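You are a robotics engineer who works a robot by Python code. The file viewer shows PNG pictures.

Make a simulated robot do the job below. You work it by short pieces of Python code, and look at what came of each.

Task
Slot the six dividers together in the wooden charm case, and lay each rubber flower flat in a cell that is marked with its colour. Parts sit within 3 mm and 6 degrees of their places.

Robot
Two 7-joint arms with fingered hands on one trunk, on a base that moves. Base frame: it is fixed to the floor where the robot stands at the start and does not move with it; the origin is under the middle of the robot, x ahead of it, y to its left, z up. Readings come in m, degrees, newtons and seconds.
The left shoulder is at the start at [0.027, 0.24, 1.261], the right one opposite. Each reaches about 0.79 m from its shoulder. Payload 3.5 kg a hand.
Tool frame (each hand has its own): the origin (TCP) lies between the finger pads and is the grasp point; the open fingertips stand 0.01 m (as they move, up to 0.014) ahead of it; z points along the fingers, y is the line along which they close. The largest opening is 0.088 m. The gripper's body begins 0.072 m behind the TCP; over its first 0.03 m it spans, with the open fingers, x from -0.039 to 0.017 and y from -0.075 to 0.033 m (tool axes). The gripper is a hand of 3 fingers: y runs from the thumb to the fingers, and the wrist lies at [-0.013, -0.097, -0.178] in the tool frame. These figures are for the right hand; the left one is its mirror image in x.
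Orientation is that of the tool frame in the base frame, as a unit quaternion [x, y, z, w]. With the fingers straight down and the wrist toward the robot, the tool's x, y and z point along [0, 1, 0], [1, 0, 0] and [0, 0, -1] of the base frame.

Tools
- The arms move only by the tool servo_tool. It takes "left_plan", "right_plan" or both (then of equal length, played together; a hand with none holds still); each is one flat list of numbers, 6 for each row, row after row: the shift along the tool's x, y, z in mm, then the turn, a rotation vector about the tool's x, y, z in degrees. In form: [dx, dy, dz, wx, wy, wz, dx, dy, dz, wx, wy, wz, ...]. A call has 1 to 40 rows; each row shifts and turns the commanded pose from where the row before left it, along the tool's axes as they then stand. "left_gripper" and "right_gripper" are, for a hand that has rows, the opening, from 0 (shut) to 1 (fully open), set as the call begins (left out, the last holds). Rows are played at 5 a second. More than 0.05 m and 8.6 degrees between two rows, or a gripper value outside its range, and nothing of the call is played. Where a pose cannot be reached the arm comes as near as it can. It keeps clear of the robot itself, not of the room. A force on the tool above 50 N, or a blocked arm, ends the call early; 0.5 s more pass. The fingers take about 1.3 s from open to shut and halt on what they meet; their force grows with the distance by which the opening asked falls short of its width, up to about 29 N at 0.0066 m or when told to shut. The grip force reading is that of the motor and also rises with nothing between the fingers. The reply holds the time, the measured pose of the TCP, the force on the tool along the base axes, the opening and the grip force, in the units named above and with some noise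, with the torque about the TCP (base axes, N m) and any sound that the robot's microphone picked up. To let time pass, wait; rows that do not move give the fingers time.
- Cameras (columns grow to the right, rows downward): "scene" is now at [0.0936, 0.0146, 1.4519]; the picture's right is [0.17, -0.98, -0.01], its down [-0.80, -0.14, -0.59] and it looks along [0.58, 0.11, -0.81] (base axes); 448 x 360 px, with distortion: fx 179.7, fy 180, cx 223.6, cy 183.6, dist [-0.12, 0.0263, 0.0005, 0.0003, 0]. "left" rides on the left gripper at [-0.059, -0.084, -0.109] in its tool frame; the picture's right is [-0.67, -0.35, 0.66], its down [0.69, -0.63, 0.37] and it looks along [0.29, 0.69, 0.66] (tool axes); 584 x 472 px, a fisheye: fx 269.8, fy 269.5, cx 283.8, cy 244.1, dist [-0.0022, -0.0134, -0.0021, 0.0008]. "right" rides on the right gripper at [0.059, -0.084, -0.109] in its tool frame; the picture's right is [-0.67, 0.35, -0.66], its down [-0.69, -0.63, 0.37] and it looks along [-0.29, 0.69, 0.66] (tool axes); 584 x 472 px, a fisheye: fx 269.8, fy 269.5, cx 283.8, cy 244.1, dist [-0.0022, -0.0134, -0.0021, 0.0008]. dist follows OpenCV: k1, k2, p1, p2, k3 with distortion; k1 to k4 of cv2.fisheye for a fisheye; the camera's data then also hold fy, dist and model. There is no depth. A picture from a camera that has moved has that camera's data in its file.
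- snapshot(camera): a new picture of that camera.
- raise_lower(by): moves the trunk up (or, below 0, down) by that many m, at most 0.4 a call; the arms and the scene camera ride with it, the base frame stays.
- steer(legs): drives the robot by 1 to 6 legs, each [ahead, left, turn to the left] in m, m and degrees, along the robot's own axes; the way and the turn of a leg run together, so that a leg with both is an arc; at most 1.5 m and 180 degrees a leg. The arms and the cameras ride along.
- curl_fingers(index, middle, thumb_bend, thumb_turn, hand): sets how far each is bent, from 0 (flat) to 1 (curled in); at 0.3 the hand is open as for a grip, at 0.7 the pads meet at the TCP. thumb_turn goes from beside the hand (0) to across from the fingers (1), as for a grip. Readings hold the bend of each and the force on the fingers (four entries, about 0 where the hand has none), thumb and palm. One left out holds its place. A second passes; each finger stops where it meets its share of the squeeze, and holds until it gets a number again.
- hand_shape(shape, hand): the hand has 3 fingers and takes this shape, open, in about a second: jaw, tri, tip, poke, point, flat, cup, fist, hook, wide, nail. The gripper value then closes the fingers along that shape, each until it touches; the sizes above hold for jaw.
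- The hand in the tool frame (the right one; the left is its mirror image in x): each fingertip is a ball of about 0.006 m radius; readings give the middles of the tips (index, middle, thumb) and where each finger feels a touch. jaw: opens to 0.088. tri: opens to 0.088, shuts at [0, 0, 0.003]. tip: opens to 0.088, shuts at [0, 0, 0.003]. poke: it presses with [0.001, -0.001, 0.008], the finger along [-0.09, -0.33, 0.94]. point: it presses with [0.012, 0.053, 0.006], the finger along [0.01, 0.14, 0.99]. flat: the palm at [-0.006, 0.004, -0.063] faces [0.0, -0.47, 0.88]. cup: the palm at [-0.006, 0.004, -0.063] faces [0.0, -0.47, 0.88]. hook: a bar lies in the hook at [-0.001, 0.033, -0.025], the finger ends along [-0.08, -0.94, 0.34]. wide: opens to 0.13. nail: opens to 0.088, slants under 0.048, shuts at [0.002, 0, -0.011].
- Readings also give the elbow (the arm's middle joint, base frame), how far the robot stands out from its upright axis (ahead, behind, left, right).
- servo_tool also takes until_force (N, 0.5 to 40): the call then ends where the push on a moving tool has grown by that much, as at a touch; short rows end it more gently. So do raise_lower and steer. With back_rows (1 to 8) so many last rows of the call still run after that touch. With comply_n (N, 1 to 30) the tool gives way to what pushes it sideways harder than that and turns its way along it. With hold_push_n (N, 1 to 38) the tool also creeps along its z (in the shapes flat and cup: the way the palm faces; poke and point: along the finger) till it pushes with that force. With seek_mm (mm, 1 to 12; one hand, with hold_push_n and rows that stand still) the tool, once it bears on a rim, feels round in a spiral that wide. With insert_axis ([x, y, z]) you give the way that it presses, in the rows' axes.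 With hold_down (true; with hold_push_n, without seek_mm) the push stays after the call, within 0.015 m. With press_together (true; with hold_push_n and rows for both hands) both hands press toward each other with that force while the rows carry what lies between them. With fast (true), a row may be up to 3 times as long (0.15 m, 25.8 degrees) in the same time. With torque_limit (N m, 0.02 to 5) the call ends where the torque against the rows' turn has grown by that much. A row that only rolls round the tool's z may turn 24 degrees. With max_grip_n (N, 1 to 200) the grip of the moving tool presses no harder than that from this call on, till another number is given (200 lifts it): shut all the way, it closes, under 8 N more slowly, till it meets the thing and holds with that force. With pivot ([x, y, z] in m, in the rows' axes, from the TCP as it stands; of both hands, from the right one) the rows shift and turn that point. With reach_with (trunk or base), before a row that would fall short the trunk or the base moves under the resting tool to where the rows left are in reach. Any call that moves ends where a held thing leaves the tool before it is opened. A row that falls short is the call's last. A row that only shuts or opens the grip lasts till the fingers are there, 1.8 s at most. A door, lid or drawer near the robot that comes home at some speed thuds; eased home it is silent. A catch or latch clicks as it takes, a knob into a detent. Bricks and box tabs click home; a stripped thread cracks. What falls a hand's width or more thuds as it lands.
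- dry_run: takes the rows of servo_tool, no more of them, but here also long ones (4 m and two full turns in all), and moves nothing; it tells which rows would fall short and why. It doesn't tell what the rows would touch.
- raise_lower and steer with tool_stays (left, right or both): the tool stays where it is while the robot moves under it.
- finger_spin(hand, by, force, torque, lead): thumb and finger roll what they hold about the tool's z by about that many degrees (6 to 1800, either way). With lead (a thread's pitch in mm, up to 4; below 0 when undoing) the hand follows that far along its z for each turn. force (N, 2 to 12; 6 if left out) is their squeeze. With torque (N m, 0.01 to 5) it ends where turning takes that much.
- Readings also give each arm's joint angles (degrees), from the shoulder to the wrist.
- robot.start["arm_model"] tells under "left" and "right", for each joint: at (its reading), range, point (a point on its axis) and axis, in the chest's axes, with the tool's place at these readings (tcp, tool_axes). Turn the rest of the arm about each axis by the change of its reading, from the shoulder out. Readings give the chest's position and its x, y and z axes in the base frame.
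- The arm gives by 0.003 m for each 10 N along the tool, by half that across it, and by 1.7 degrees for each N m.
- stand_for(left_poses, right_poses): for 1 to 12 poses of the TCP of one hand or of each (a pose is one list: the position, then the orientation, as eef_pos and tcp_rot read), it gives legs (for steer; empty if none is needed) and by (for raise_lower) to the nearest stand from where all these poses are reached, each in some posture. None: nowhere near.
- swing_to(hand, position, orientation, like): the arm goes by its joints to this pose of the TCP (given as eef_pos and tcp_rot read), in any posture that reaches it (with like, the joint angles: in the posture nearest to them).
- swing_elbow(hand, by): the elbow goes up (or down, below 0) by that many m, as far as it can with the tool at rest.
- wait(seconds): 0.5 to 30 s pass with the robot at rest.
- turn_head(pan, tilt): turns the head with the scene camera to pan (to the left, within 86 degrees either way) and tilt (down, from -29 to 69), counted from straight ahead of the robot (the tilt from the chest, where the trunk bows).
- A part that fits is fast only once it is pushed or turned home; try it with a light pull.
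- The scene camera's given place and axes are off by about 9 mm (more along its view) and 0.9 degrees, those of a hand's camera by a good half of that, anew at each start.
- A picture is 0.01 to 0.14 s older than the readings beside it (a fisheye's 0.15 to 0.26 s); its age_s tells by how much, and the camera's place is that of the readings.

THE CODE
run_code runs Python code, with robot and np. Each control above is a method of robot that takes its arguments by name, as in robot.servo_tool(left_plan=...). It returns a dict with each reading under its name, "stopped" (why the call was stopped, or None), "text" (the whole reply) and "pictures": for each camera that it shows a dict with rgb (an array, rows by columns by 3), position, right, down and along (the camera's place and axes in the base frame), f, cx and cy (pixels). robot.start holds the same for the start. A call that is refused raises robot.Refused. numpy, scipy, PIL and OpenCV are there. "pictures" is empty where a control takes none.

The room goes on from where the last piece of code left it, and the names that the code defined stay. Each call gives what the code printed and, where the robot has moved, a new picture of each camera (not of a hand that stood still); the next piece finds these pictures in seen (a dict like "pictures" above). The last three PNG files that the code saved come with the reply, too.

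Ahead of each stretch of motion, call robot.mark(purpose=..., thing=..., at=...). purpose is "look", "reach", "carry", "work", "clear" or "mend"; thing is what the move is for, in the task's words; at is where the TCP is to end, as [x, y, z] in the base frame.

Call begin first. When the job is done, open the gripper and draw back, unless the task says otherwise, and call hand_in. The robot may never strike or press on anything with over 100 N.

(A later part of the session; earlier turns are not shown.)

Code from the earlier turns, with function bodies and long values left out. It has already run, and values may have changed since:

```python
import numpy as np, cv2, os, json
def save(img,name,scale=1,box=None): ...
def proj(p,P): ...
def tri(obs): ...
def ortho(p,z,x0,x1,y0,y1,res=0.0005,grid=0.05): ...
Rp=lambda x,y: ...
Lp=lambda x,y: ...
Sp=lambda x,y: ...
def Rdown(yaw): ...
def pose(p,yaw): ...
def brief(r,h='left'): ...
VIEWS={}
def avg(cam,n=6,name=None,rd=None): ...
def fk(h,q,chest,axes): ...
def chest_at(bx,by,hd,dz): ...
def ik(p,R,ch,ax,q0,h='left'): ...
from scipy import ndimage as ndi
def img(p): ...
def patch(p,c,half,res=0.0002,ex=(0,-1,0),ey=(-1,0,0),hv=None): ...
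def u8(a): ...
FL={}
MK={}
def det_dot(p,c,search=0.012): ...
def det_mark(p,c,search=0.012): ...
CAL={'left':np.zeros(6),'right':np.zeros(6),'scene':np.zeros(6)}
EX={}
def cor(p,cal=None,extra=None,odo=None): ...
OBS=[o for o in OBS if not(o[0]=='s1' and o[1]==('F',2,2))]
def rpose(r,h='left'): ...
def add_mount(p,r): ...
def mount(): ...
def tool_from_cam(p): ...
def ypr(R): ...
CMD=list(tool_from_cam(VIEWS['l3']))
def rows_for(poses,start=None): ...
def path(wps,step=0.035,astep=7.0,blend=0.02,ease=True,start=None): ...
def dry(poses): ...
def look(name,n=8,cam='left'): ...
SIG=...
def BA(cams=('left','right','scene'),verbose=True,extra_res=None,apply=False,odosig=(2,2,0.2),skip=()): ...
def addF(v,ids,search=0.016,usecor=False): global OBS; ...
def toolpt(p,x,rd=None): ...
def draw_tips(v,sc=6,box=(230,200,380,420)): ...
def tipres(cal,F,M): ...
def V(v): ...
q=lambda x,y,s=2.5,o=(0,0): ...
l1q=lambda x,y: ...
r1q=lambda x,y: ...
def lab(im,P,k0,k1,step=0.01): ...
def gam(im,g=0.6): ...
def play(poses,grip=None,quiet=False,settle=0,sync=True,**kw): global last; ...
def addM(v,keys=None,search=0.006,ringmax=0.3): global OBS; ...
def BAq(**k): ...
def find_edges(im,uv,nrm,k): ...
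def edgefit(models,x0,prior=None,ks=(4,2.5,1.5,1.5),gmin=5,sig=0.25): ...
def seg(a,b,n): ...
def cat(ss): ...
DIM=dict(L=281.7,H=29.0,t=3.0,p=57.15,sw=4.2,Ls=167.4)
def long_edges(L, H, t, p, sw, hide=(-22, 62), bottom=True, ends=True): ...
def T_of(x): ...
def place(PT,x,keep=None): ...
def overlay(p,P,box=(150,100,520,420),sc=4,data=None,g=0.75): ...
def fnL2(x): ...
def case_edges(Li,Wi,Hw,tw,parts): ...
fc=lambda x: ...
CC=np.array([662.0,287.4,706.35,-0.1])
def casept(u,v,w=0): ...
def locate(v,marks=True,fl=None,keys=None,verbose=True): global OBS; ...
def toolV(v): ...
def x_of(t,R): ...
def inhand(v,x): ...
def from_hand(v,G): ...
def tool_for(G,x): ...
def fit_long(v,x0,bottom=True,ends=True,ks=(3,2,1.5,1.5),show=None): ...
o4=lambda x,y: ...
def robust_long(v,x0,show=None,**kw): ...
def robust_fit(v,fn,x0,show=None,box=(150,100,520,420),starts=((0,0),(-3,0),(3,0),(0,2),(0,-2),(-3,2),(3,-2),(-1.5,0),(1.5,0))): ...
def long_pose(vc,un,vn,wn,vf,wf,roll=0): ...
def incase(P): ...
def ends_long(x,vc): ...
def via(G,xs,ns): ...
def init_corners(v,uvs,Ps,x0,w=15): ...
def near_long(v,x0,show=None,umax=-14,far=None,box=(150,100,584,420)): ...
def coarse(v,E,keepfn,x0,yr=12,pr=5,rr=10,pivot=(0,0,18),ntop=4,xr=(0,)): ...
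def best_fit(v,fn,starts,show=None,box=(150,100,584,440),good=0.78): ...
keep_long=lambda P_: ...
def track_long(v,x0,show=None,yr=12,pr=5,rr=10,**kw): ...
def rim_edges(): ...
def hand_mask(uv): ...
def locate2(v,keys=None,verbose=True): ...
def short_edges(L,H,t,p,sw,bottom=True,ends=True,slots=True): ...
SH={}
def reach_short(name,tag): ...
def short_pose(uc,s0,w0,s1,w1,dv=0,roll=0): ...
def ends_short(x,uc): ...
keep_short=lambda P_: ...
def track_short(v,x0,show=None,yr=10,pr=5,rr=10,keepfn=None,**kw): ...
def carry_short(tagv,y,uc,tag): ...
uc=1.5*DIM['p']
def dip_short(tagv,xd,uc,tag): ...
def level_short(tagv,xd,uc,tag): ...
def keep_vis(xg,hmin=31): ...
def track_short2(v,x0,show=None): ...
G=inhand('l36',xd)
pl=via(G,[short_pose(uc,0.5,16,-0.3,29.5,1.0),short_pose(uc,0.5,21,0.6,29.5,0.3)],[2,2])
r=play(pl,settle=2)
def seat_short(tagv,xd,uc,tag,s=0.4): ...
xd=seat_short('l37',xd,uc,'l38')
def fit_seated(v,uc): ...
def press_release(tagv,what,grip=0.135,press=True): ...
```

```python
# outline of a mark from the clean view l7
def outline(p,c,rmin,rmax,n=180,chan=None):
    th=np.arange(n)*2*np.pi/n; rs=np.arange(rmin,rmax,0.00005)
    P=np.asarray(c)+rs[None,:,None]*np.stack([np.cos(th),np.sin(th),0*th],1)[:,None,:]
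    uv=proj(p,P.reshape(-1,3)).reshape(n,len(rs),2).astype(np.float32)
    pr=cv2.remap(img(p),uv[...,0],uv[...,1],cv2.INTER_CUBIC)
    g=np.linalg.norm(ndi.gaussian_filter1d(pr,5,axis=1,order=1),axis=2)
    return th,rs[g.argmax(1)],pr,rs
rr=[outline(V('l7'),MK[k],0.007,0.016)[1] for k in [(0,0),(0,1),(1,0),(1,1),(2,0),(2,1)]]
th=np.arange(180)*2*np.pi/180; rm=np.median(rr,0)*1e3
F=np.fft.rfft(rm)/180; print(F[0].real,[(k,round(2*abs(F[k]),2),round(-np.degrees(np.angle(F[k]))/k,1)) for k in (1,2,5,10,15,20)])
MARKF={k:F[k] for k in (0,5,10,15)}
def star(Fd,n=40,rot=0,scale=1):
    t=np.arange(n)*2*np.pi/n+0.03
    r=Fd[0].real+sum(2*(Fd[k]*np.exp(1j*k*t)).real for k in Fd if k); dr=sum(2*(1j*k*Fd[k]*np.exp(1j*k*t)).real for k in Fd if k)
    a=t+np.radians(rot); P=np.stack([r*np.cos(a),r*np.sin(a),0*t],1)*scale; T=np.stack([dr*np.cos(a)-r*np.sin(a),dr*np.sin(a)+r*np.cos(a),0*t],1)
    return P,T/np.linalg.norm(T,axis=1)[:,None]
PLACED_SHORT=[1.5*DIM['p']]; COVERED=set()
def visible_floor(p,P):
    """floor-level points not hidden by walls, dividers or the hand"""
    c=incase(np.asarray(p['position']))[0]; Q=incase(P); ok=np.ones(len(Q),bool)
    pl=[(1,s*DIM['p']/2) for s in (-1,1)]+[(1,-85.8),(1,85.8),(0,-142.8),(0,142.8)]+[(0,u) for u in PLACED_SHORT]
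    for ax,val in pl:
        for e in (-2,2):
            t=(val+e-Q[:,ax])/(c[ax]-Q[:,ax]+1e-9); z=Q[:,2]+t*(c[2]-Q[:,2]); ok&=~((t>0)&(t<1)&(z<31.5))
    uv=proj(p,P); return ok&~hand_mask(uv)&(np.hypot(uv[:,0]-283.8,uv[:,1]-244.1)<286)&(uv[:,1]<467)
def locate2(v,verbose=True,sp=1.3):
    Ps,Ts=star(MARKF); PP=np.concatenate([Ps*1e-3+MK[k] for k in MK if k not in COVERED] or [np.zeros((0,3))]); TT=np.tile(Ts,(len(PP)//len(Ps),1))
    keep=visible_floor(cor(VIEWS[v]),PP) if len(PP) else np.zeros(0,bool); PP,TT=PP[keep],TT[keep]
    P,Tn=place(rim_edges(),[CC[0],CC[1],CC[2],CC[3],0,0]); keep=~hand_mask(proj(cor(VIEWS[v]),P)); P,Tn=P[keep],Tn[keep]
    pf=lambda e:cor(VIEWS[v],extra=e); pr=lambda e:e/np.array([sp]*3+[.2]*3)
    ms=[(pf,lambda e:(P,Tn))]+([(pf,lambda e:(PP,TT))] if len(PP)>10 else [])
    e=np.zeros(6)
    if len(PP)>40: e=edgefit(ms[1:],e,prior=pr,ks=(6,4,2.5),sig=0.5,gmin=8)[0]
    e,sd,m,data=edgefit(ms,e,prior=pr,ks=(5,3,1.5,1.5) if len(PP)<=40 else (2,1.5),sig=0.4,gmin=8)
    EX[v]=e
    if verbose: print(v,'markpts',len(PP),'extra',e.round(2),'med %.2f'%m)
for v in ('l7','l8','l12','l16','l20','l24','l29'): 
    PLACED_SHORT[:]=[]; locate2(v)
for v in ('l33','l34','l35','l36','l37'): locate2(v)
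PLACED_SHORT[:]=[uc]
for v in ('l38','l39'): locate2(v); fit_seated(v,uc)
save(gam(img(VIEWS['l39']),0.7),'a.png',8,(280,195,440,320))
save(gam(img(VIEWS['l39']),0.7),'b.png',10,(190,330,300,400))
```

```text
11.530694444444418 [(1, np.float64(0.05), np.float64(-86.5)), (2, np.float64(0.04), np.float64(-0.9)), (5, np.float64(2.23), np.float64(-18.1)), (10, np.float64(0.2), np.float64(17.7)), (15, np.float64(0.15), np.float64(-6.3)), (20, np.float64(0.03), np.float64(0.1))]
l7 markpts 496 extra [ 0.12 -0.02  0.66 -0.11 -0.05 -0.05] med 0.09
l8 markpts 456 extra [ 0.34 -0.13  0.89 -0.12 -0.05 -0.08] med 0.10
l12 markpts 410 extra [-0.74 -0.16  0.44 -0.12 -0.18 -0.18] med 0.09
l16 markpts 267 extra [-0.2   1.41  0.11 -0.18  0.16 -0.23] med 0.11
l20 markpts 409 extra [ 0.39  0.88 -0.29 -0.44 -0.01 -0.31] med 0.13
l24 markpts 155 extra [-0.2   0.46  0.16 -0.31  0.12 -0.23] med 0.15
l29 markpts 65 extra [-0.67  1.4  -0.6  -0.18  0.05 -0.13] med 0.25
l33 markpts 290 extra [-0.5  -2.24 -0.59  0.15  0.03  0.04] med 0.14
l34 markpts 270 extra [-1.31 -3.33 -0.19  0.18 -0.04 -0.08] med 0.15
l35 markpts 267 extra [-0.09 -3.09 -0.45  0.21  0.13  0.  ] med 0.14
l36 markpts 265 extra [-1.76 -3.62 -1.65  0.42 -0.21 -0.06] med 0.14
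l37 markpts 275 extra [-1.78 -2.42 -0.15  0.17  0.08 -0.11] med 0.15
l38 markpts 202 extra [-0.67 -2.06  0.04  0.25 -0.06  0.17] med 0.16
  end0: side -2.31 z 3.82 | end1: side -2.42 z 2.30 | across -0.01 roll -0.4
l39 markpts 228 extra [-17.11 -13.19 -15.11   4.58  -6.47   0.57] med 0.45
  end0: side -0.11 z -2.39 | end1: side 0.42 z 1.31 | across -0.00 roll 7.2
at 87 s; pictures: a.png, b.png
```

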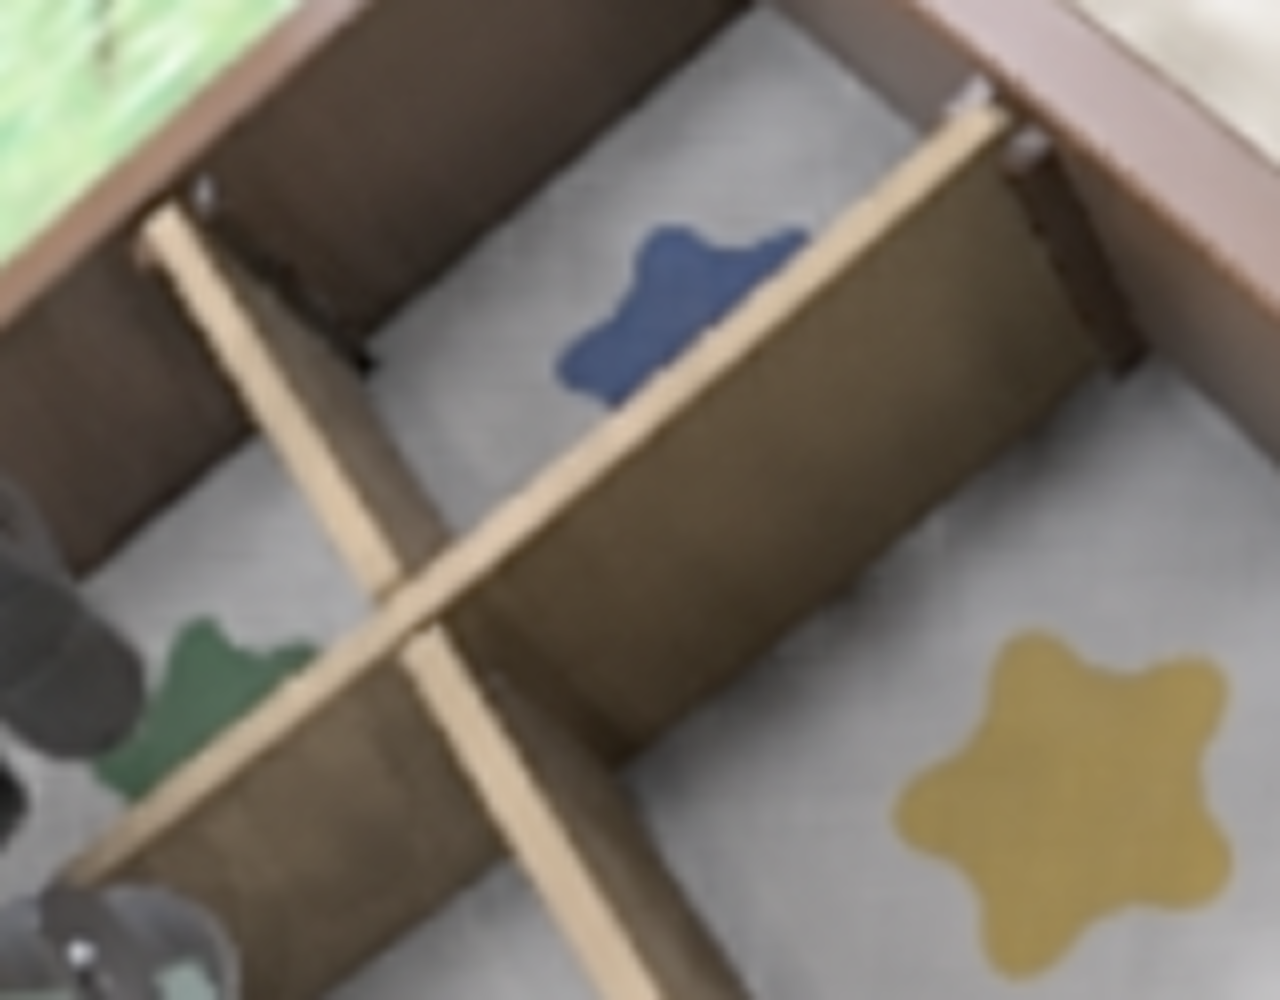

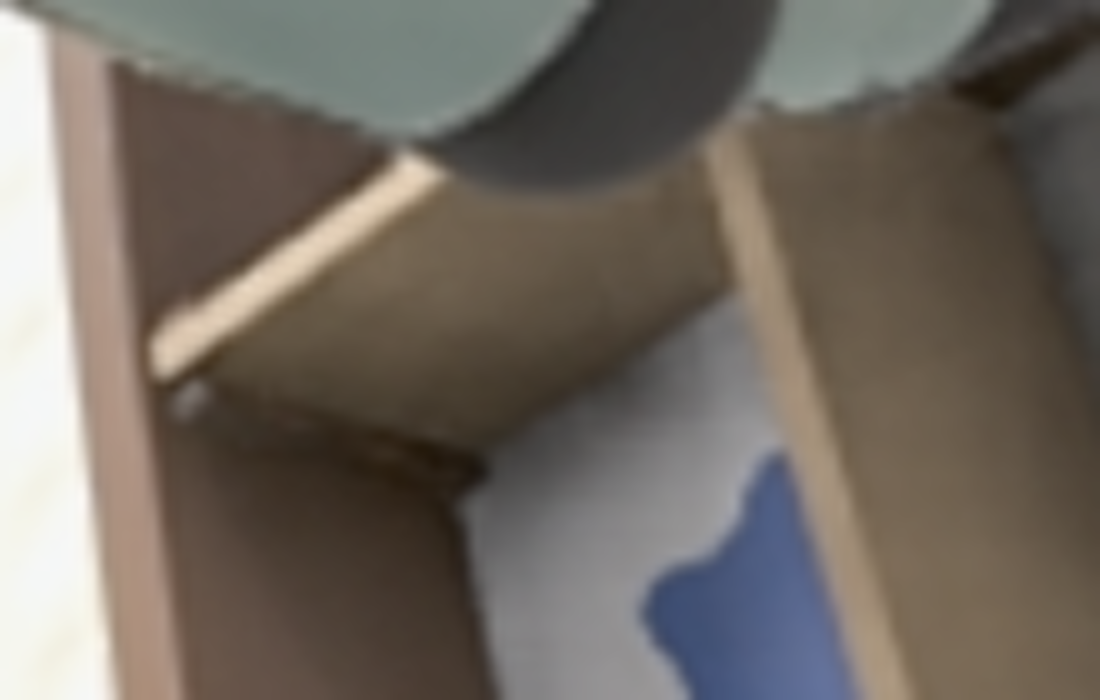

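```python
def star_obs(v):
    """fit each well visible mark on its own and store its centre as an observation"""
    global OBS
    OBS=[o for o in OBS if not(o[0]==v and o[1][0]=='M')]; Ps,Ts=star(MARKF,60); p=V(v); n=0
    for k in MK:
        if k in COVERED: continue
        keep=visible_floor(p,Ps*1e-3+MK[k])
        if keep.mean()<0.6: continue
        fn=lambda x:((Ps[keep]*(1+x[2]/100)+[x[0],x[1],0])*1e-3+MK[k],Ts[keep])
        x,sd,m,data=edgefit([(p,fn)],[0,0,0],prior=lambda x:np.array([x[2]/1.0]),ks=(2.5,1.5))
        if m<0.15: OBS.append((v,('M',)+k,proj(p,MK[k]+[x[0]*1e-3,x[1]*1e-3,0])[0])); n+=1
    SIG[v]=(0.7,0.12); return n
PLACED_SHORT[:]=[]
for v in ('l7','l8','l10','l11','l12','l14','l15','l16'): locate2(v,False); print(v,star_obs(v),end='; ')
for v in ('l20','l21','l24','l26','l27','l33','l34','l35','l36','l37','l38'):
    PLACED_SHORT[:]=[uc] if int(v[1:])>32 else []
    locate2(v,False); print(v,star_obs(v),end='; ')
PLACED_SHORT[:]=[uc]
OBS=[o for o in OBS if o[0] not in ('tmp','l9','l13','l22','l23','l25','l28','l29','l39','l19')]
old=(CAL['left'].copy(),CASE.copy(),FL[(0,0)].copy())
import time; t0=time.time()
res=BAq(skip=('r1','r2','r3','s2','s3','s1')); print(time.time()-t0,old,tipres(CAL,0,0).round(1))
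```

```text
l7 12; l8 13; l10 8; l11 12; l12 7; l14 7; l15 7; l16 7; l20 6; l21 5; l24 5; l26 0; l27 0; l33 6; l34 4; l35 4; l36 4; l37 5; l38 4; cost 357.8 796
l0 20 rms 0.06 [ 0.12  0.01 -0.02 -0.05  0.   -0.01]
l1 7 rms 0.03 [ 0.4   0.25 -0.51 -0.01  0.03  0.07]
l10 8 rms 0.04 [ 0.17 -0.49 -0.63  0.03  0.09 -0.05]
l11 12 rms 0.86 [-0.56 -0.18 -0.34 -0.04 -0.08  0.05]
l12 7 rms 0.03 [-0.79 -0.24  0.63 -0.04 -0.17 -0.05]
l14 7 rms 0.03 [ 0.92  0.33  0.36 -0.01 -0.03  0.09]
l15 7 rms 0.02 [ 0.02 -0.76 -0.07 -0.01 -0.02 -0.09]
l16 7 rms 0.03 [-0.43  1.18  0.24 -0.04  0.15 -0.08]
l17 8 rms 0.03 [-0.1   0.99  0.2   0.12  0.06  0.02]
l2 16 rms 0.05 [-1.    0.54  0.44 -0.03  0.03 -0.11]
l20 6 rms 0.05 [ 0.05  0.27 -0.28 -0.1  -0.07 -0.17]
l21 5 rms 0.02 [ 0.61  0.17 -0.09  0.02 -0.23 -0.22]
l24 5 rms 0.03 [-0.5  -0.06  0.86 -0.04  0.09 -0.09]
l3 14 rms 0.03 [ 5.59  0.15 -3.32  0.1   0.35  0.01]
l31 13 rms 0.04 [ 0.63 -0.08  1.56 -0.01  0.17 -0.09]
l32 13 rms 0.04 [-0.27  0.26 -1.2   0.04  0.06  0.04]
l33 6 rms 0.31 [ 0.43  0.06 -0.75  0.1   0.02  0.39]
l34 4 rms 0.04 [-0.33 -0.7   0.21  0.02  0.04 -0.03]
l35 4 rms 0.04 [ 0.38 -0.39 -0.33  0.02  0.02  0.02]
l36 4 rms 0.06 [-0.45 -0.5  -1.19  0.03  0.01 -0.02]
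l37 5 rms 0.04 [-0.92 -0.05 -0.07  0.06  0.12 -0.03]
l38 4 rms 0.03 [0.24 0.56 0.14 0.04 0.   0.2 ]
l4 9 rms 0.04 [ 0.56  0.16 -0.83 -0.03  0.01  0.01]
l5 8 rms 0.05 [-0.26 -0.71 -0.34  0.1   0.08  0.15]
l6 8 rms 0.04 [-1.42 -0.16  1.2  -0.02 -0.01 -0.17]
l7 12 rms 0.30 [ 0.52  0.86  0.79 -0.32  0.11  0.07]
l8 13 rms 0.57 [ 0.26 -0.29  0.94 -0.01 -0.04  0.07]
r0 22 rms 0.06 [-0.36 -0.07  0.49 -0.03  0.   -0.03]
r4 9 rms 0.03 [ 0.67 -0.04 -0.5   0.03  0.02  0.03]
s0 12 rms 0.07 [-0.02  0.06 -0.02  0.03  0.    0.01]
s4 12 rms 0.05 [-0.01 -0.11 -0.06 -0.02  0.   -0.01]
left [ 1.69 -3.36 -5.45 -0.33  0.02 -0.04] [0.23 0.26 0.41 0.06 0.05 0.06]
right [ 1.14 -4.41 -1.8   0.47  0.09  0.14] [0.92 0.84 0.89 0.1  0.1  0.1 ]
scene [ 4.09  2.37 12.38 -0.25  0.36 -0.14] [2.22 2.05 1.65 0.17 0.18 0.14]
odo [[0.4, 2.32, 0.0], [-0.44, 0.24, -0.02]]
zF 721.7 0.49 F00 [ 0.564  -0.0792  0.7217] [0.46 0.45] case [661.25 288.87 706.69  -0.08  57.26  57.3 ] [0.26 0.25 0.42 0.09 0.1  0.1 ]
44.63673973083496 (array([ 1.1978589 , -3.30288615, -3.55796016, -0.27918283,  0.01155146,  0.00497383]), array([661.91475831, 287.36390993, 706.35411904,  -0.13631976,  57.04659169,  57.24627367]), array([ 0.5652988 , -0.07983773,  0.72132466])) [-0.4 -0.1 -0.3 -0.3 -0.9 -2.9  0.4  1.2  0.3  0.3 -0.3  0.1]
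at 87 s; pictures: none, as the robot has not moved
```

```python
def prune(th=0.35):
    global OBS
    keep=[]
    for o in OBS:
        X=(FL if o[1][0]=='F' else MK)[o[1][1:]]
        if o[0] in EX and VIEWS[o[0]]['cam']=='left' and np.linalg.norm(proj(V(o[0]),X)[0]-o[2])>th: print('drop',o[0],o[1],end='; '); continue
        keep.append(o)
    OBS=keep
prune(0.9)
res=BAq(skip=('r1','r2','r3','s2','s3','s1'),verbose=False); prune(0.3)
res=BAq(skip=('r1','r2','r3','s2','s3','s1'),verbose=False)
print(CAL['left'].round(2),CASE.round(2),FL[(0,0)].round(4),tipres(CAL,0,0).round(1))
fc=lambda x:place(case_edges(x[4],x[5],x[6],x[7],('floor','top')),[x[0],x[1],x[2],x[3],0,0])
xc,sd,m,data=edgefit([(V(v),fc) for v in ('l7','l8','l10')],[CASE[0],CASE[1],CASE[2],CASE[3],283,169,30,7.5],prior=lambda x:np.array([(x[2]-CASE[2])/0.01]))
print('case',xc.round(2),sd.round(2),m)
P,Tn=rim_edges()
for v in ('l33','l37'):
    f2=lambda x:place((P*[x[4],x[4],1]+[0,0,x[5]],Tn),[x[0],x[1],x[2],x[3],0,0],~hand_mask(proj(V(v),place((P,Tn),[*CASE[:4],0,0])[0])))
    x,sd,m,data=edgefit([(V(v),f2)],[*CASE[:4],1.002,0],prior=lambda x:np.array([(x[2]-CASE[2])/0.01,x[5]/0.5]),ks=(2.5,1.5)); print(v,x.round(3),m)
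```

```text
drop l7 ('M', 0, 2); drop l8 ('M', 0, 2); drop l8 ('M', 2, 2); drop l11 ('M', 2, 2); drop l7 ('M', 1, 2); drop l33 ('M', 3, 1); drop l33 ('M', 3, 2); drop l33 ('M', 4, 1); drop l33 ('M', 4, 2); [ 1.66 -3.39 -5.41 -0.32  0.02 -0.06] [661.33 288.89 706.63  -0.08  57.27  57.33] [ 0.5641 -0.0792  0.7217] [-0.4 -0.1 -0.3 -0.3 -0.9 -2.9  0.5  1.2  0.3  0.3 -0.3  0.1]
case [661.49 289.04 706.63  -0.   283.58 168.81  30.61   7.67] [0.03 0.05 0.01 0.03 0.08 0.08 0.06 0.04] 0.139356783436286
l33 [661.477 288.893 706.633  -0.108   1.007  -0.   ] 0.29059713158431477
l37 [661.259 288.856 706.633  -0.053   1.006  -0.   ] 0.2375908226117991
at 87 s; pictures: none, as the robot has not moved
```

```python
CC[:]=[661.45,288.92,706.63,-0.06]
DIM.update(L=282.1,H=29.7,t=3.1,p=57.3,sw=3.8,Ls=167.8)
def rim_edges():
    a,b,Hw,tw=141.75,84.45,30.6,7.7; ss=[]
    for s_ in (-1,1):
        for e in (0,tw):
            ss+=[seg([s_*(a+e),-78,Hw],[s_*(a+e),78,Hw],16),seg([-135,s_*(b+e),Hw],[135,s_*(b+e),Hw],24)]
    return cat(ss)
PLACED_SHORT[:]=[1.5*DIM['p']]
for name in ('3n','4n','4f'):
    def fn(x):
        E=short_edges(DIM['Ls'],DIM['H'],3.1,DIM['p'],3.8,bottom=False,slots=False); return place(E,[x[0],x[1],x[3],x[2],0,0])
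    x,sd,m,data=edgefit([(V(v),fn) for v in ('l17','l31','l5','l6')],list(SH[name][:3])+[708.6],prior=lambda x:np.array([(x[3]-708.7)/0.3]),ks=(3,2,1.5))
    SH[name]=x; print(name,x.round(2),round(m,2))
CMD[:]=tool_from_cam(robot.snapshot(camera='left')['pictures']['left'])
y=reach_short('3n','l40')
if y is not None:
    look('l41',6); uc=0.5*DIM['p']
    xd=carry_short('l41',y,uc,'l42')
```

```text
3n [602.01  22.29   0.95 708.97] 0.12
4n [601.84  47.59   0.97 709.29] 0.13
4f [778.82  50.48   0.94 709.07] 0.1
t 90.8 act [601.   22.1 753.7] [-88.61   0.3    0.29] err [-0.5 -0.2  0.2] rd-act [-0.5 -0.9 -0.6] F [0.3, -0.1, -0.8] w 0.0111 g 0.0 stop None
l40 n 6 extra [-0.51  0.43 -0.24 -0.02 -0.11 -0.07] rms 0.06
divider [602.41  21.79   0.93] 0.1 tool [0.6006 0.0224 0.7536]
t 92.1 act [603.2  21.8 732.1] [-89.11  -0.3    0.05] err [1.3 0.3 0.6] rd-act [-1.3 -0.8 -0.4] F [0.8, 0.1, 0.6] w 0.0111 g 0.0 stop None
t 93.2 act [603.3  21.5 732.4] [-89.05  -0.32   0.08] err [ 0.1 -0.3  0.3] rd-act [-1.2 -0.8 -0.5] F [0.5, -1.4, -0.4] w 0.0 g 15.6 stop None
[[-0.0093, 0.0042, 0.004], [0.0088, 0.005, 0.0028], [-0.0011, -0.0059, 0.0018]] [13.3, 3.3, 0.0, 0.0, 15.5, 0.0]
l41 fit [602.34  22.85 709.05   0.89   0.06   0.01] inl 0.82 med 0.08
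in hand [   1.13   -1.2    22.93    0.07   -0.13 -179.64]
every row is in reach
left fingertips at the last pose, as now bent (base frame): [[0.697, 0.278, 0.761], [0.698, 0.296, 0.763], [0.687, 0.285, 0.763]]
t 97.0 act [692.6 287.3 765.4] [ 0.76 -3.54  0.04] err [ 1.6 -0.5 -0.2] rd-act [-1.3 -1.2 -0.1] F [0.2, 1.4, 0.2] w 0.0 g 16.0 stop None
[[-0.0038, 0.0047, 0.0037], [0.0097, 0.0053, 0.0032], [0.001, -0.006, 0.0015]] [10.2, 4.6, 0.0, 0.1, 14.8, 0.1] [-18.0, 29.0, 32.0, 124.7, 55.2, -80.6, 36.9]
l42 markpts 310 extra [-1.71  0.56 -0.54 -0.2  -0.01  0.31] med 0.12
l42 fit [689.62 290.68 742.33  90.17  -2.29   1.29] inl 0.84 med 0.14
  end0: side -0.14 z 32.34 | end1: side -0.82 z 39.06 | across 1.79 roll 1.3
[   2.76   -2.25   22.26    1.05    2.39 -175.16]
at 97 s; pictures: scene, left, a.png
```

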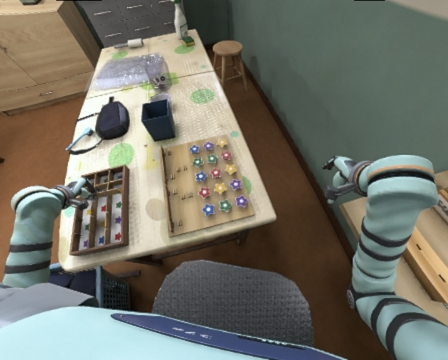

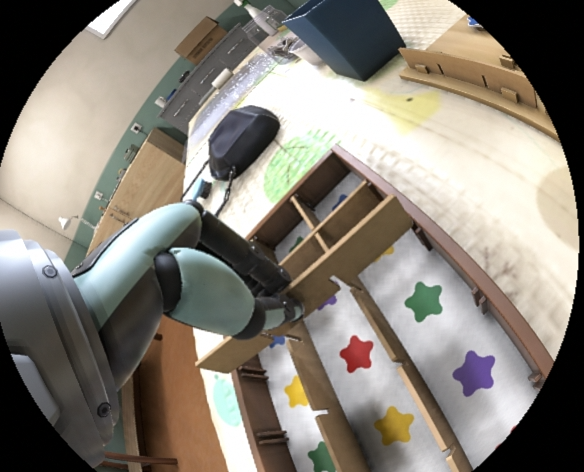

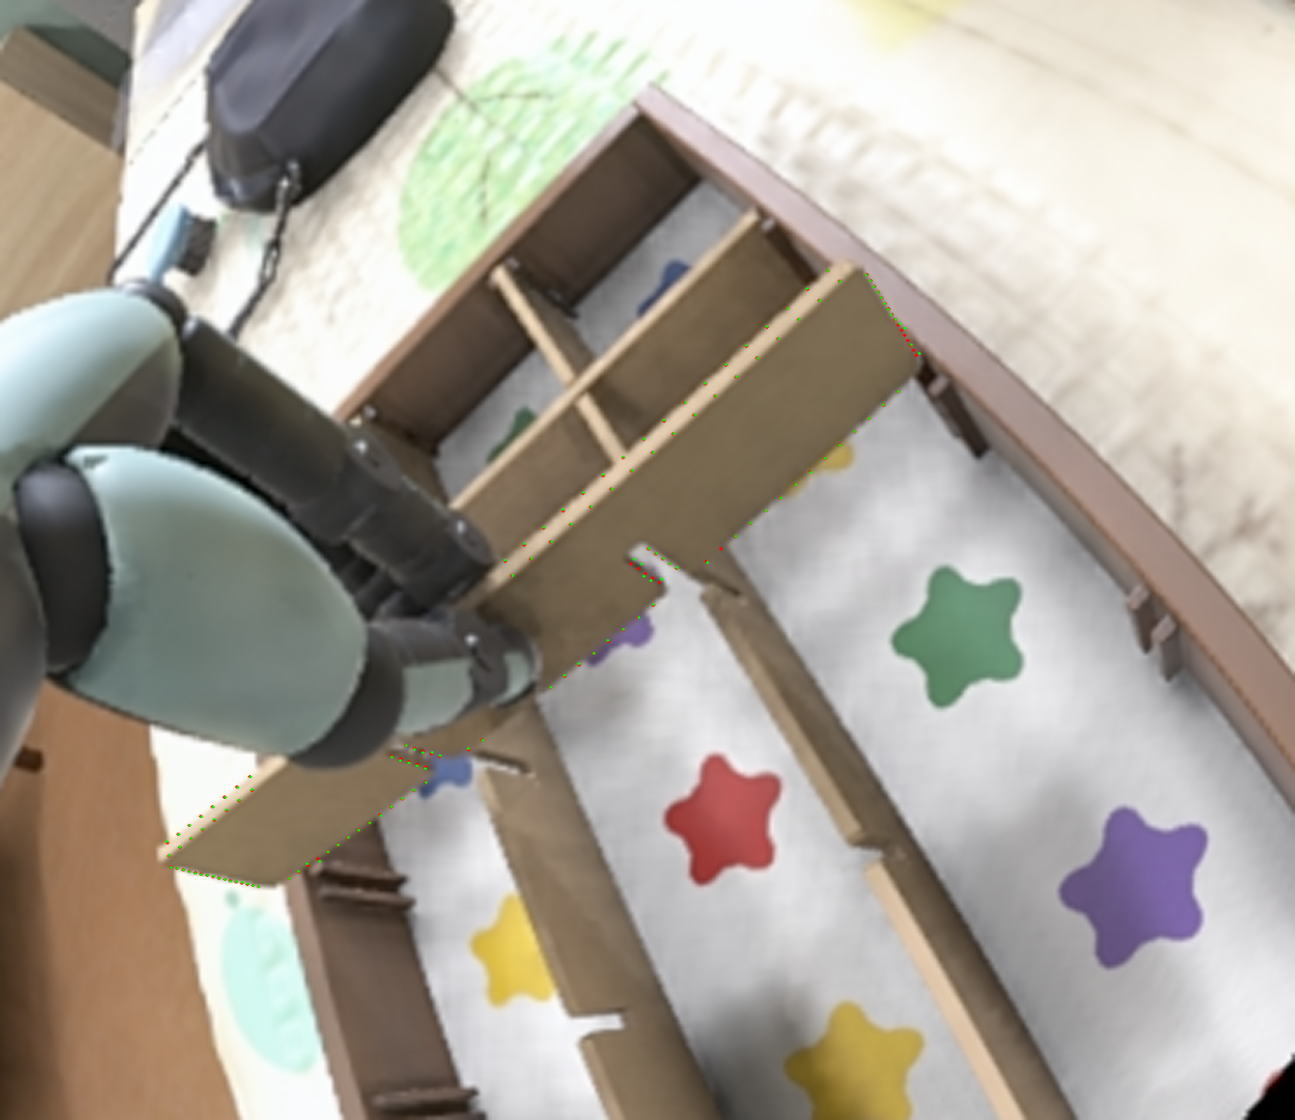

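```python
def meas_short(tag,G,uc):
    look(tag,10); locate2(tag); xd=track_short2(tag,from_hand(tag,G),'a.png'); e=ends_short(xd,uc); print('  in hand',x_of(*inhand(tag,xd)).round(2)); return xd,e
def dip_short(tagv,xd,uc,tag,n1=2):
    G=inhand(tagv,xd); CMD[:]=toolV(tagv)
    pl=via(G,[short_pose(uc,-1.8,31.5,1.2,34,0.5),short_pose(uc,-1.8,24.5,1.2,33,0.5),short_pose(uc,3.2,24,-2.0,33,0.4),short_pose(uc,0,23,0,31.5,0.2)],[n1,2,2,1])
    r=play(pl,settle=2)
    return meas_short(tag,G,uc)
def level_short(tagv,xd,uc,tag):
    G=inhand(tagv,xd); CMD[:]=toolV(tagv)
    pl=via(G,[short_pose(uc,0,23.5,-2.0,29,0.0),short_pose(uc,0,23.5,-2.0,25,0.0),short_pose(uc,0,23,4.0,24.5,0),short_pose(uc,0,22,0,22.5,0)],[1,2,3,2])
    r=play(pl,settle=2)
    return meas_short(tag,G,uc)
xd,e=dip_short('l42',xd,uc,'l43')
if e[0,2]<26 and abs(e[0,0]-uc)<1.5 and abs(e[1,0]-uc)<4:
    xd,e=level_short('l43',xd,uc,'l44')
```

```text
t 98.8 act [692.5 283.9 757. ] [ 0.52 -4.95  0.62] err [ 2.  -2.3  0.7] rd-act [ 0.8  0.7 -0.2] F [-0.6, 0.0, -0.3] w 0.0 g 16.3 stop None
l43 markpts 279 extra [-0.75  0.53 -1.17  0.04 -0.2   0.58] med 0.14
l43 fit [689.82 288.79 734.42  84.35  -2.27   4.47] inl 0.86 med 0.11
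l43 fit [689.84 288.8  734.39  84.36  -2.29   4.48] inl 0.86 med 0.11
  end0: side -8.40 z 24.42 | end1: side 7.89 z 31.11 | across -0.09 roll 4.5
  in hand [   3.16   -3.51   21.58    6.9     1.02 -170.48]
at 99 s; pictures: scene, left, a.png
```

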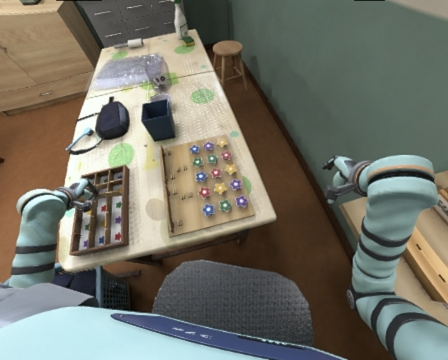

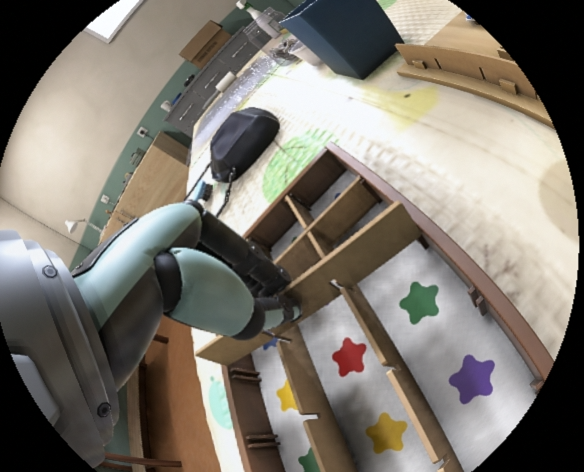

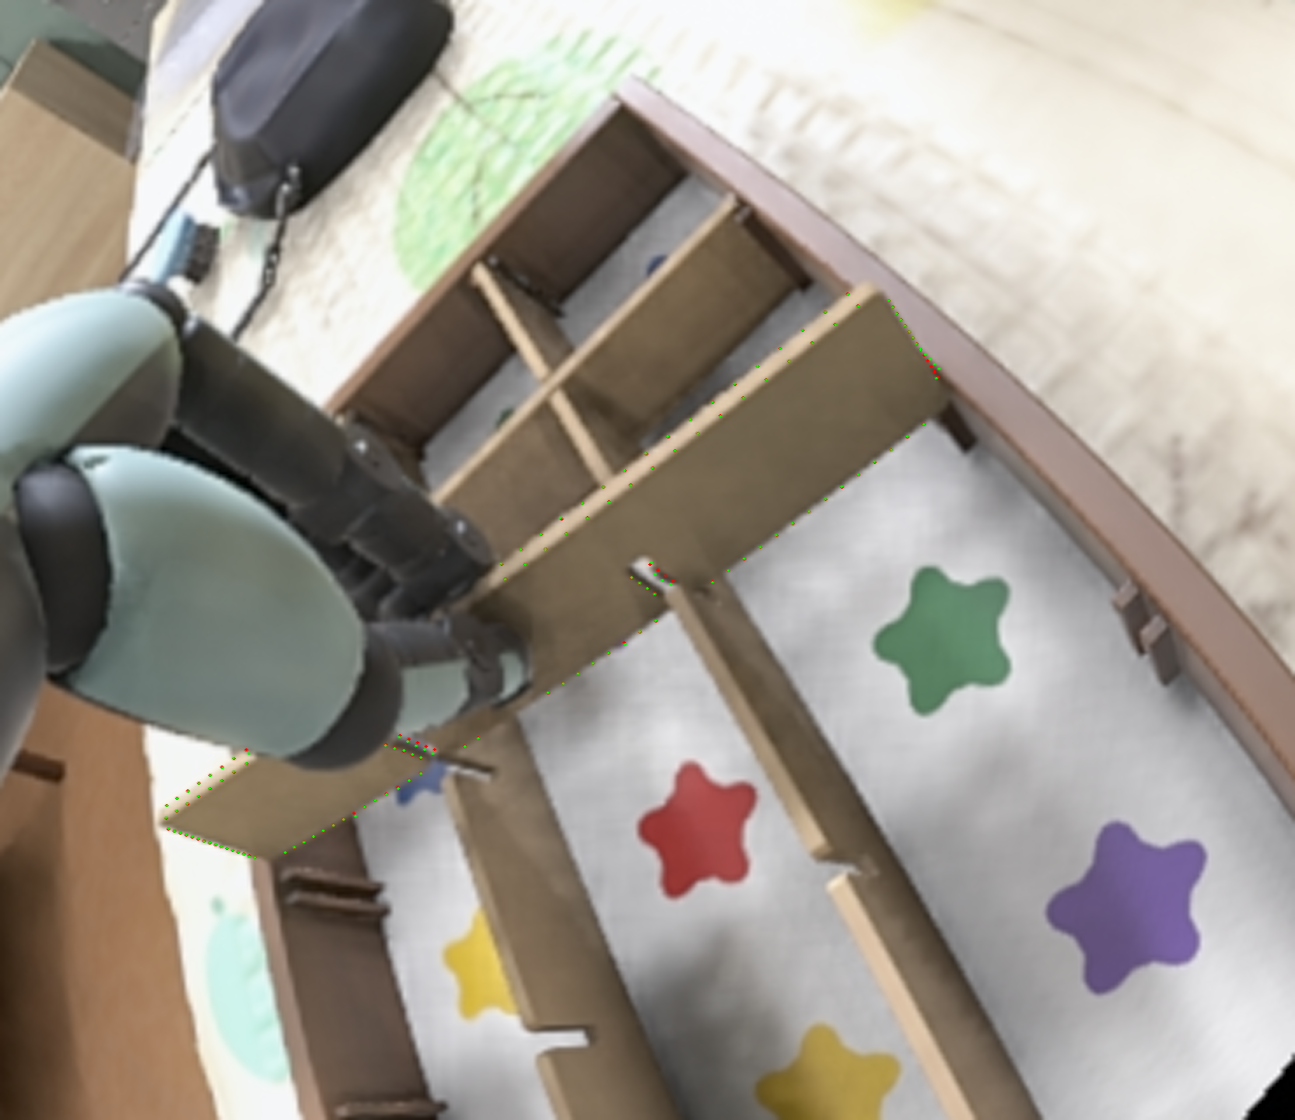

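```python
def redip_short(tagv,xd,e,uc,tag):
    G=inhand(tagv,xd); CMD[:]=toolV(tagv); s0,s1=e[0,0]-uc,e[1,0]-uc
    pl=via(G,[short_pose(uc,s0*0.85,31,s1*0.85,34,0.3,xd[5]*0.6),short_pose(uc,-1.8,30.5,1.2,34,0.5),short_pose(uc,-1.8,24.5,1.2,33,0.5),short_pose(uc,3.2,24,-2.0,33,0.4),short_pose(uc,0,23,0,31.5,0.2)],[2,2,2,2,1])
    r=play(pl,settle=2)
    return meas_short(tag,G,uc)
xd,e=redip_short('l43',xd,e,uc,'l44')
if e[0,2]<26 and abs(e[0,0]-uc)<1.5 and abs(e[1,0]-uc)<4:
    xd,e=level_short('l44',xd,uc,'l45')
```

```text
t 101.3 act [692.1 284.6 756.4] [ 6.01 -9.63  0.78] err [ 1.8 -1.1  0.7] rd-act [-0.4 -0.1  0.1] F [0.7, 0.4, -0.6] w 0.0 g 15.5 stop None
l44 markpts 258 extra [-0.93  1.49 -1.46  0.13 -0.08  0.19] med 0.13
l44 fit [690.29 288.88 733.96  89.3   -2.     0.19] inl 0.75 med 0.14
l44 fit [690.22 288.55 734.02  89.4   -2.11   0.17] inl 0.75 med 0.13
  end0: side -0.67 z 24.30 | end1: side 0.91 z 30.48 | across -0.34 roll 0.2
  in hand [   1.73   -4.2    20.86    7.03    0.04 -170.29]
t 103.4 act [691.6 284.8 750.4] [ 6.6  -9.47 -1.07] err [ 0.7 -2.8  0.2] rd-act [-1.9  1.3 -0.7] F [0.4, 0.0, -0.5] w 0.0 g 16.2 stop None
l45 markpts 244 extra [-1.61  1.25 -0.3   0.16 -0.1   0.14] med 0.14
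l45 fit [689.42 288.77 728.64  89.78  -0.71   0.99] inl 0.85 med 0.11
l45 fit [689.3  288.77 728.79  89.68  -0.61   0.91] inl 0.85 med 0.13
  end0: side -1.18 z 21.27 | end1: side -0.43 z 23.05 | across -0.12 roll 0.9
  in hand [   2.6    -4.03   21.24    7.03    0.35 -169.45]
at 103 s; pictures: scene, left, a.png
```

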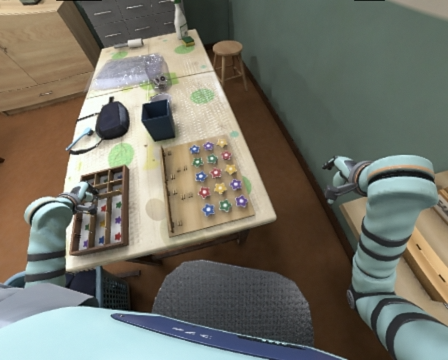

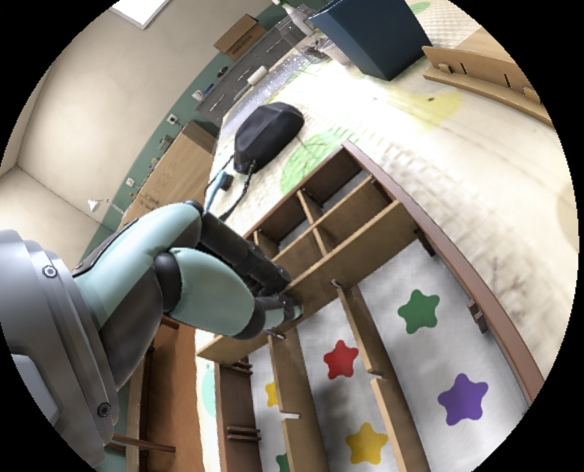

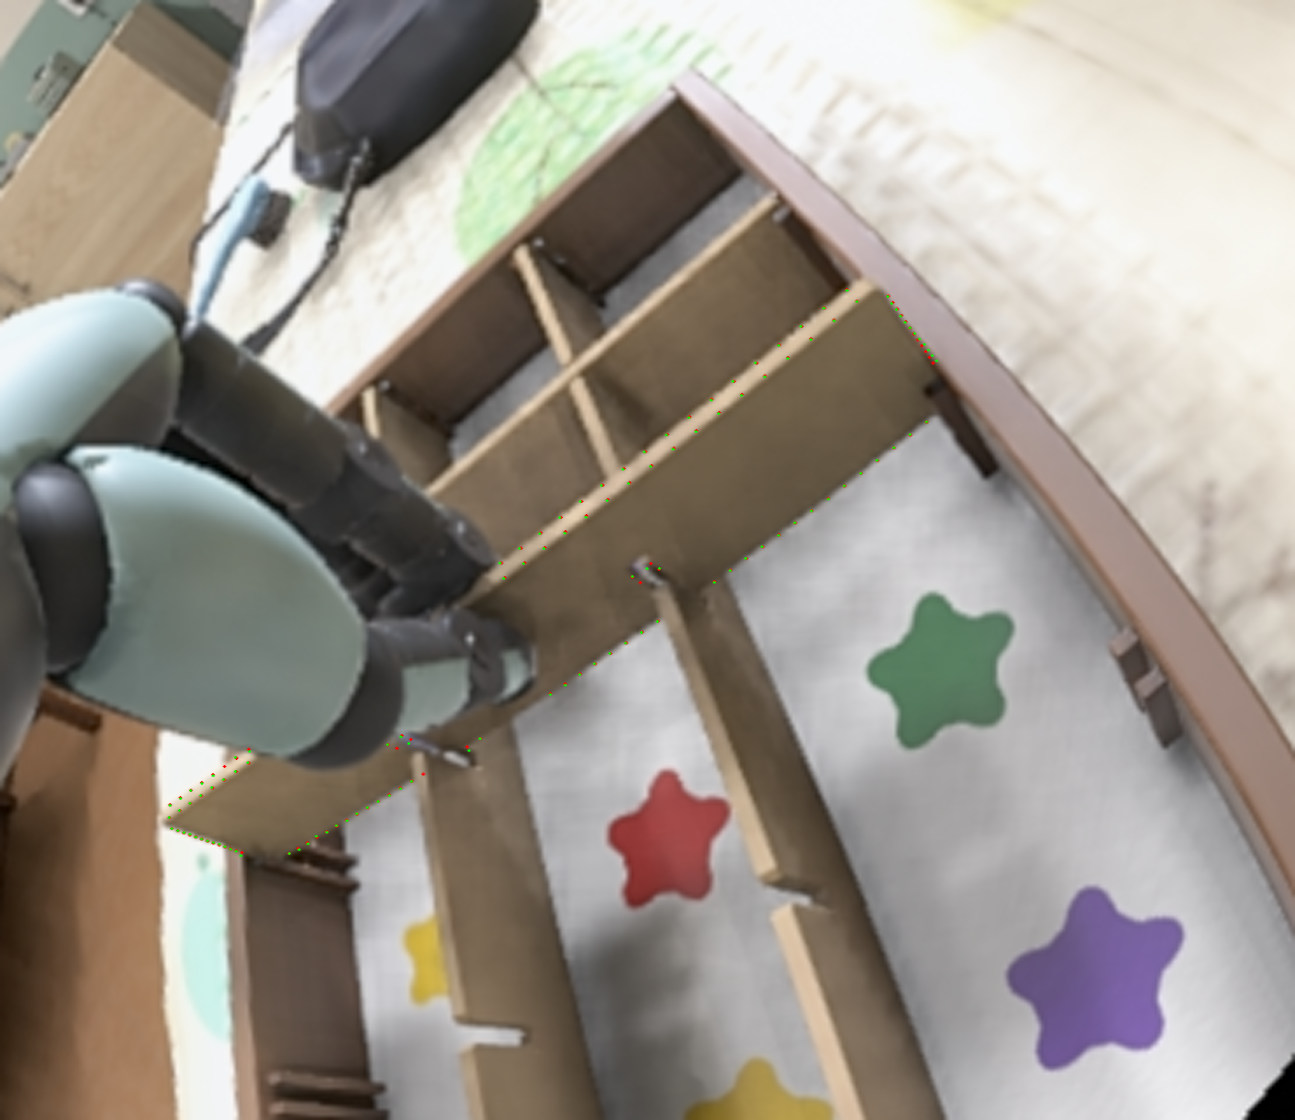

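```python
def seat_short(tagv,xd,uc,tag,s=-0.2):
    G=inhand(tagv,xd); CMD[:]=toolV(tagv)
    pl=via(G,[short_pose(uc,s,16,s,16,0),short_pose(uc,s,2,s,2,0),short_pose(uc,s,-4,s,-4,0)],[2,3,3])
    r=play(pl,until_force=5); print(r['left_finger forces'],r['left_torque'])
    PLACED_SHORT.append(uc)
    look(tag,8); locate2(tag); print('bottom by grip',incase(np.array(from_hand(tag,G)[:3])*1e-3).round(1))
    save(gam(img(VIEWS[tag]),0.75),'a.png',4,(170,130,500,420))
seat_short('l45',xd,uc,'l46')
```

```text
t 105.7 act [691.3 285.7 728.5] [  7.16 -10.13  -1.83] err [ 1.1 -1.3  4.2] rd-act [0.6 0.7 0.2] F [-0.4, 0.7, 2.0] w 0.0 g 16.1 stop stopped in row 8 (left hand): the force on the tool changed by as much as was asked; the commanded pose now lies on the row's line, as far along as the tool got
    ["stopped in row 8 (left hand): the force on the tool changed by as much as was asked; the commanded pose now lies on the row's line, as far along as the tool got"]
[10.3, 5.6, 0.0, 0.0, 16.4, 0.1] [0.01, 0.05, -0.01]
l46 markpts 157 extra [-1.08  0.87 -0.36  0.09 -0.06  0.18] med 0.15
bottom by grip [[28.2 -0.   0. ]]
at 106 s; pictures: scene, left, a.png
```

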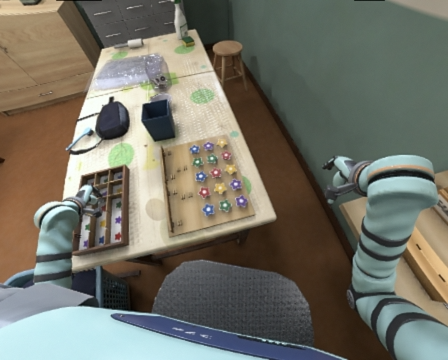

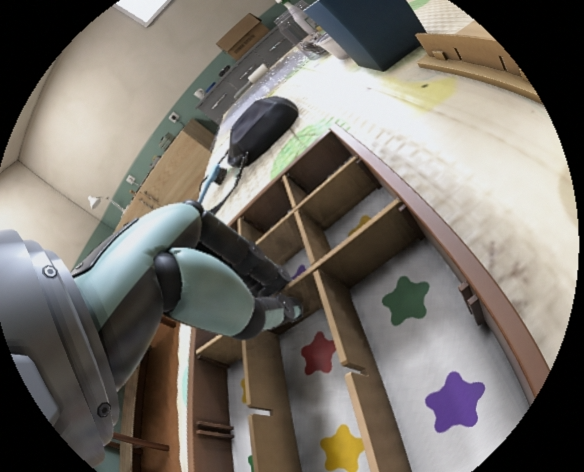

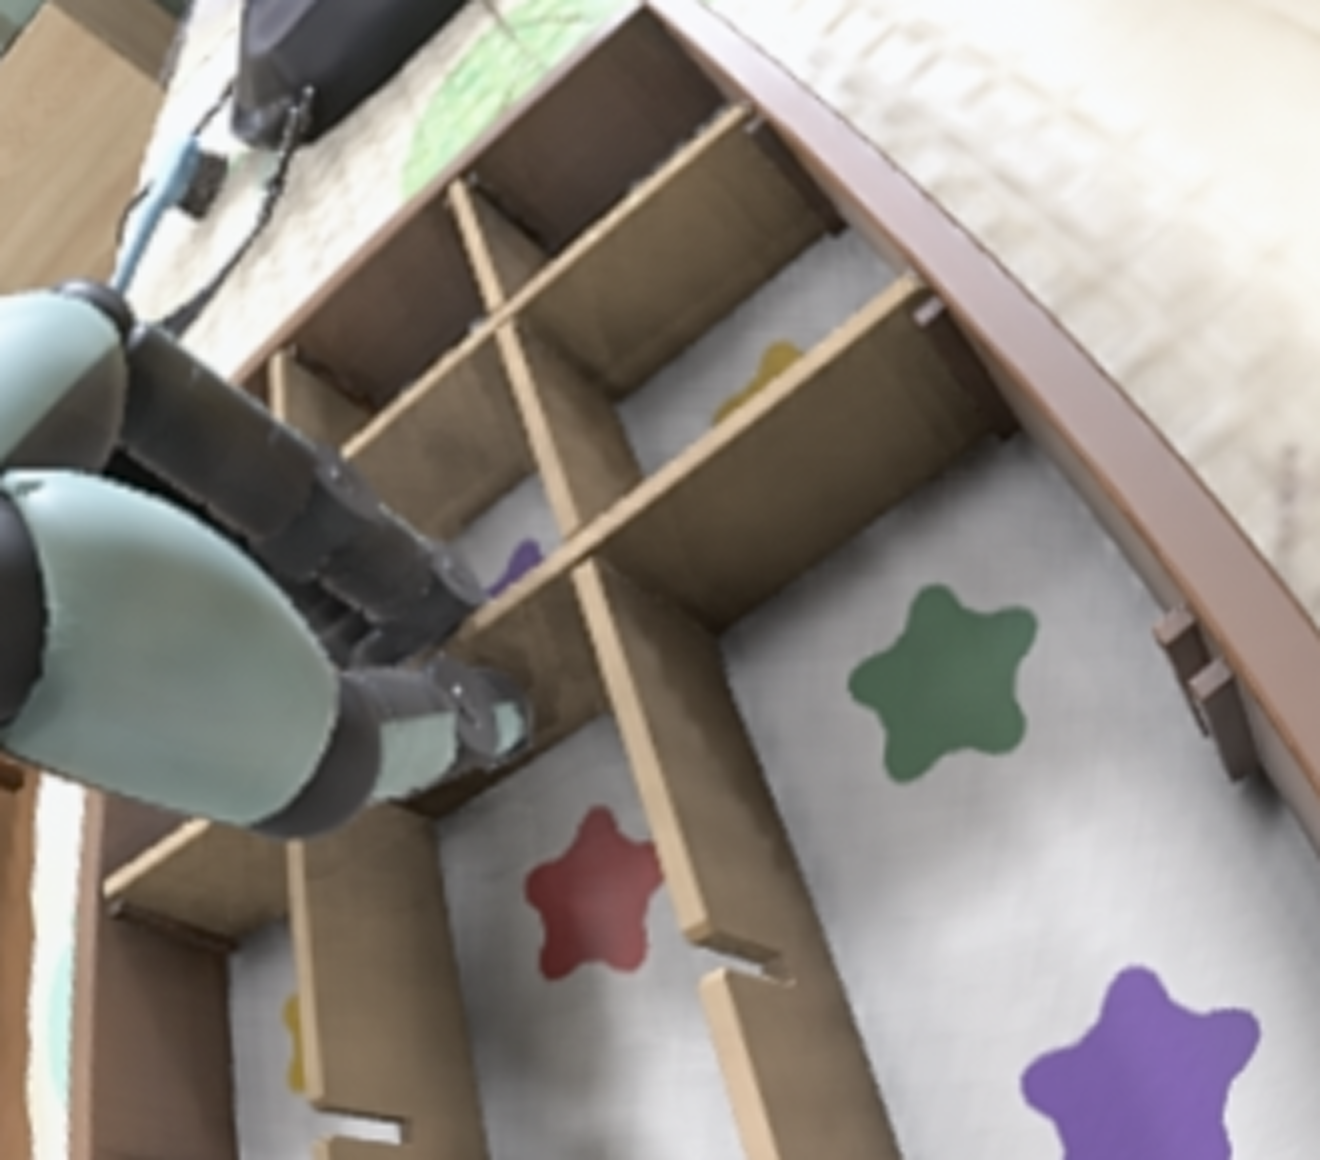

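```python
press_release('l46','short divider',press=False)
y=reach_short('4f','l47')
if y is not None:
    look('l48',6); uc=-0.5*DIM['p']
    xd=carry_short('l48',y,uc,'l49')
```

```text
t 107.9 act [692.1 286.3 750.9] [  7.08 -10.13  -1.83] err [ 2.  -0.6  0.6] rd-act [-1.1 -0.1  0.4] F [1.1, 0.1, 0.0] w 0.0115 g 0.0 stop None
t 111.6 act [778.2  49.2 754. ] [-89.32  -0.14  -0.05] err [-0.1 -1.3  0.5] rd-act [-0.2  0.2 -0.6] F [-0.2, 0.5, 0.2] w 0.0115 g 0.2 stop None
l47 n 14 extra [ 0.12  0.73 -0.06 -0.04  0.13 -0.01] rms 0.06
divider [779.03  50.12   1.06] 0.1 tool [0.7781 0.0499 0.7539]
t 113.0 act [779.3  48.8 732.5] [-88.87  -0.04   0.17] err [ 0.7 -1.   1. ] rd-act [-0.4  0.8  0.8] F [-0.3, -1.2, -0.8] w 0.0115 g 0.1 stop None
t 114.1 act [779.4  49.2 733. ] [-88.83  -0.04   0.17] err [0.1 0.4 0.4] rd-act [-0.3  0.9  0.6] F [0.1, -0.4, -0.1] w 0.0003 g 15.8 stop None
[[-0.0101, 0.0036, 0.0031], [0.0081, 0.0034, 0.0023], [-0.0008, -0.0067, 0.0011]] [12.6, 3.8, 0.1, 0.0, 15.5, 0.0]
l48 fit [779.02  52.18 710.18   0.06   1.17   1.11] inl 0.78 med 0.10
in hand [  -0.82   -2.72   23.02    1.07   -1.42 -178.84]
every row is in reach
left fingertips at the last pose, as now bent (base frame): [[0.638, 0.28, 0.762], [0.639, 0.298, 0.762], [0.629, 0.288, 0.763]]
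t 118.0 act [635.4 291.6 764. ] [ 0.78 -4.08  0.16] err [ 0.3  1.8 -1.8] rd-act [-0.7 -1.4  0.6] F [0.6, -0.9, -0.2] w 0.0 g 15.6 stop None
[[-0.0069, 0.0028, 0.0023], [0.0087, 0.0036, 0.0027], [-0.0013, -0.0076, 0.0026]] [10.0, 5.5, 0.0, 0.0, 15.4, 0.0] [-31.3, 28.3, 30.9, 132.1, 52.5, -71.2, 37.6]
l49 markpts 307 extra [-2.76 -0.6  -0.63  0.09 -0.18  0.14] med 0.14
l49 fit [631.   289.46 739.86  88.02   0.84   1.7 ] inl 0.88 med 0.08
  end0: side -4.61 z 34.45 | end1: side 1.00 z 32.00 | across 0.51 roll 1.7
[  -2.     -3.65   23.71    2.82   -1.3  -174.05]
at 118 s; pictures: scene, left, a.png
```

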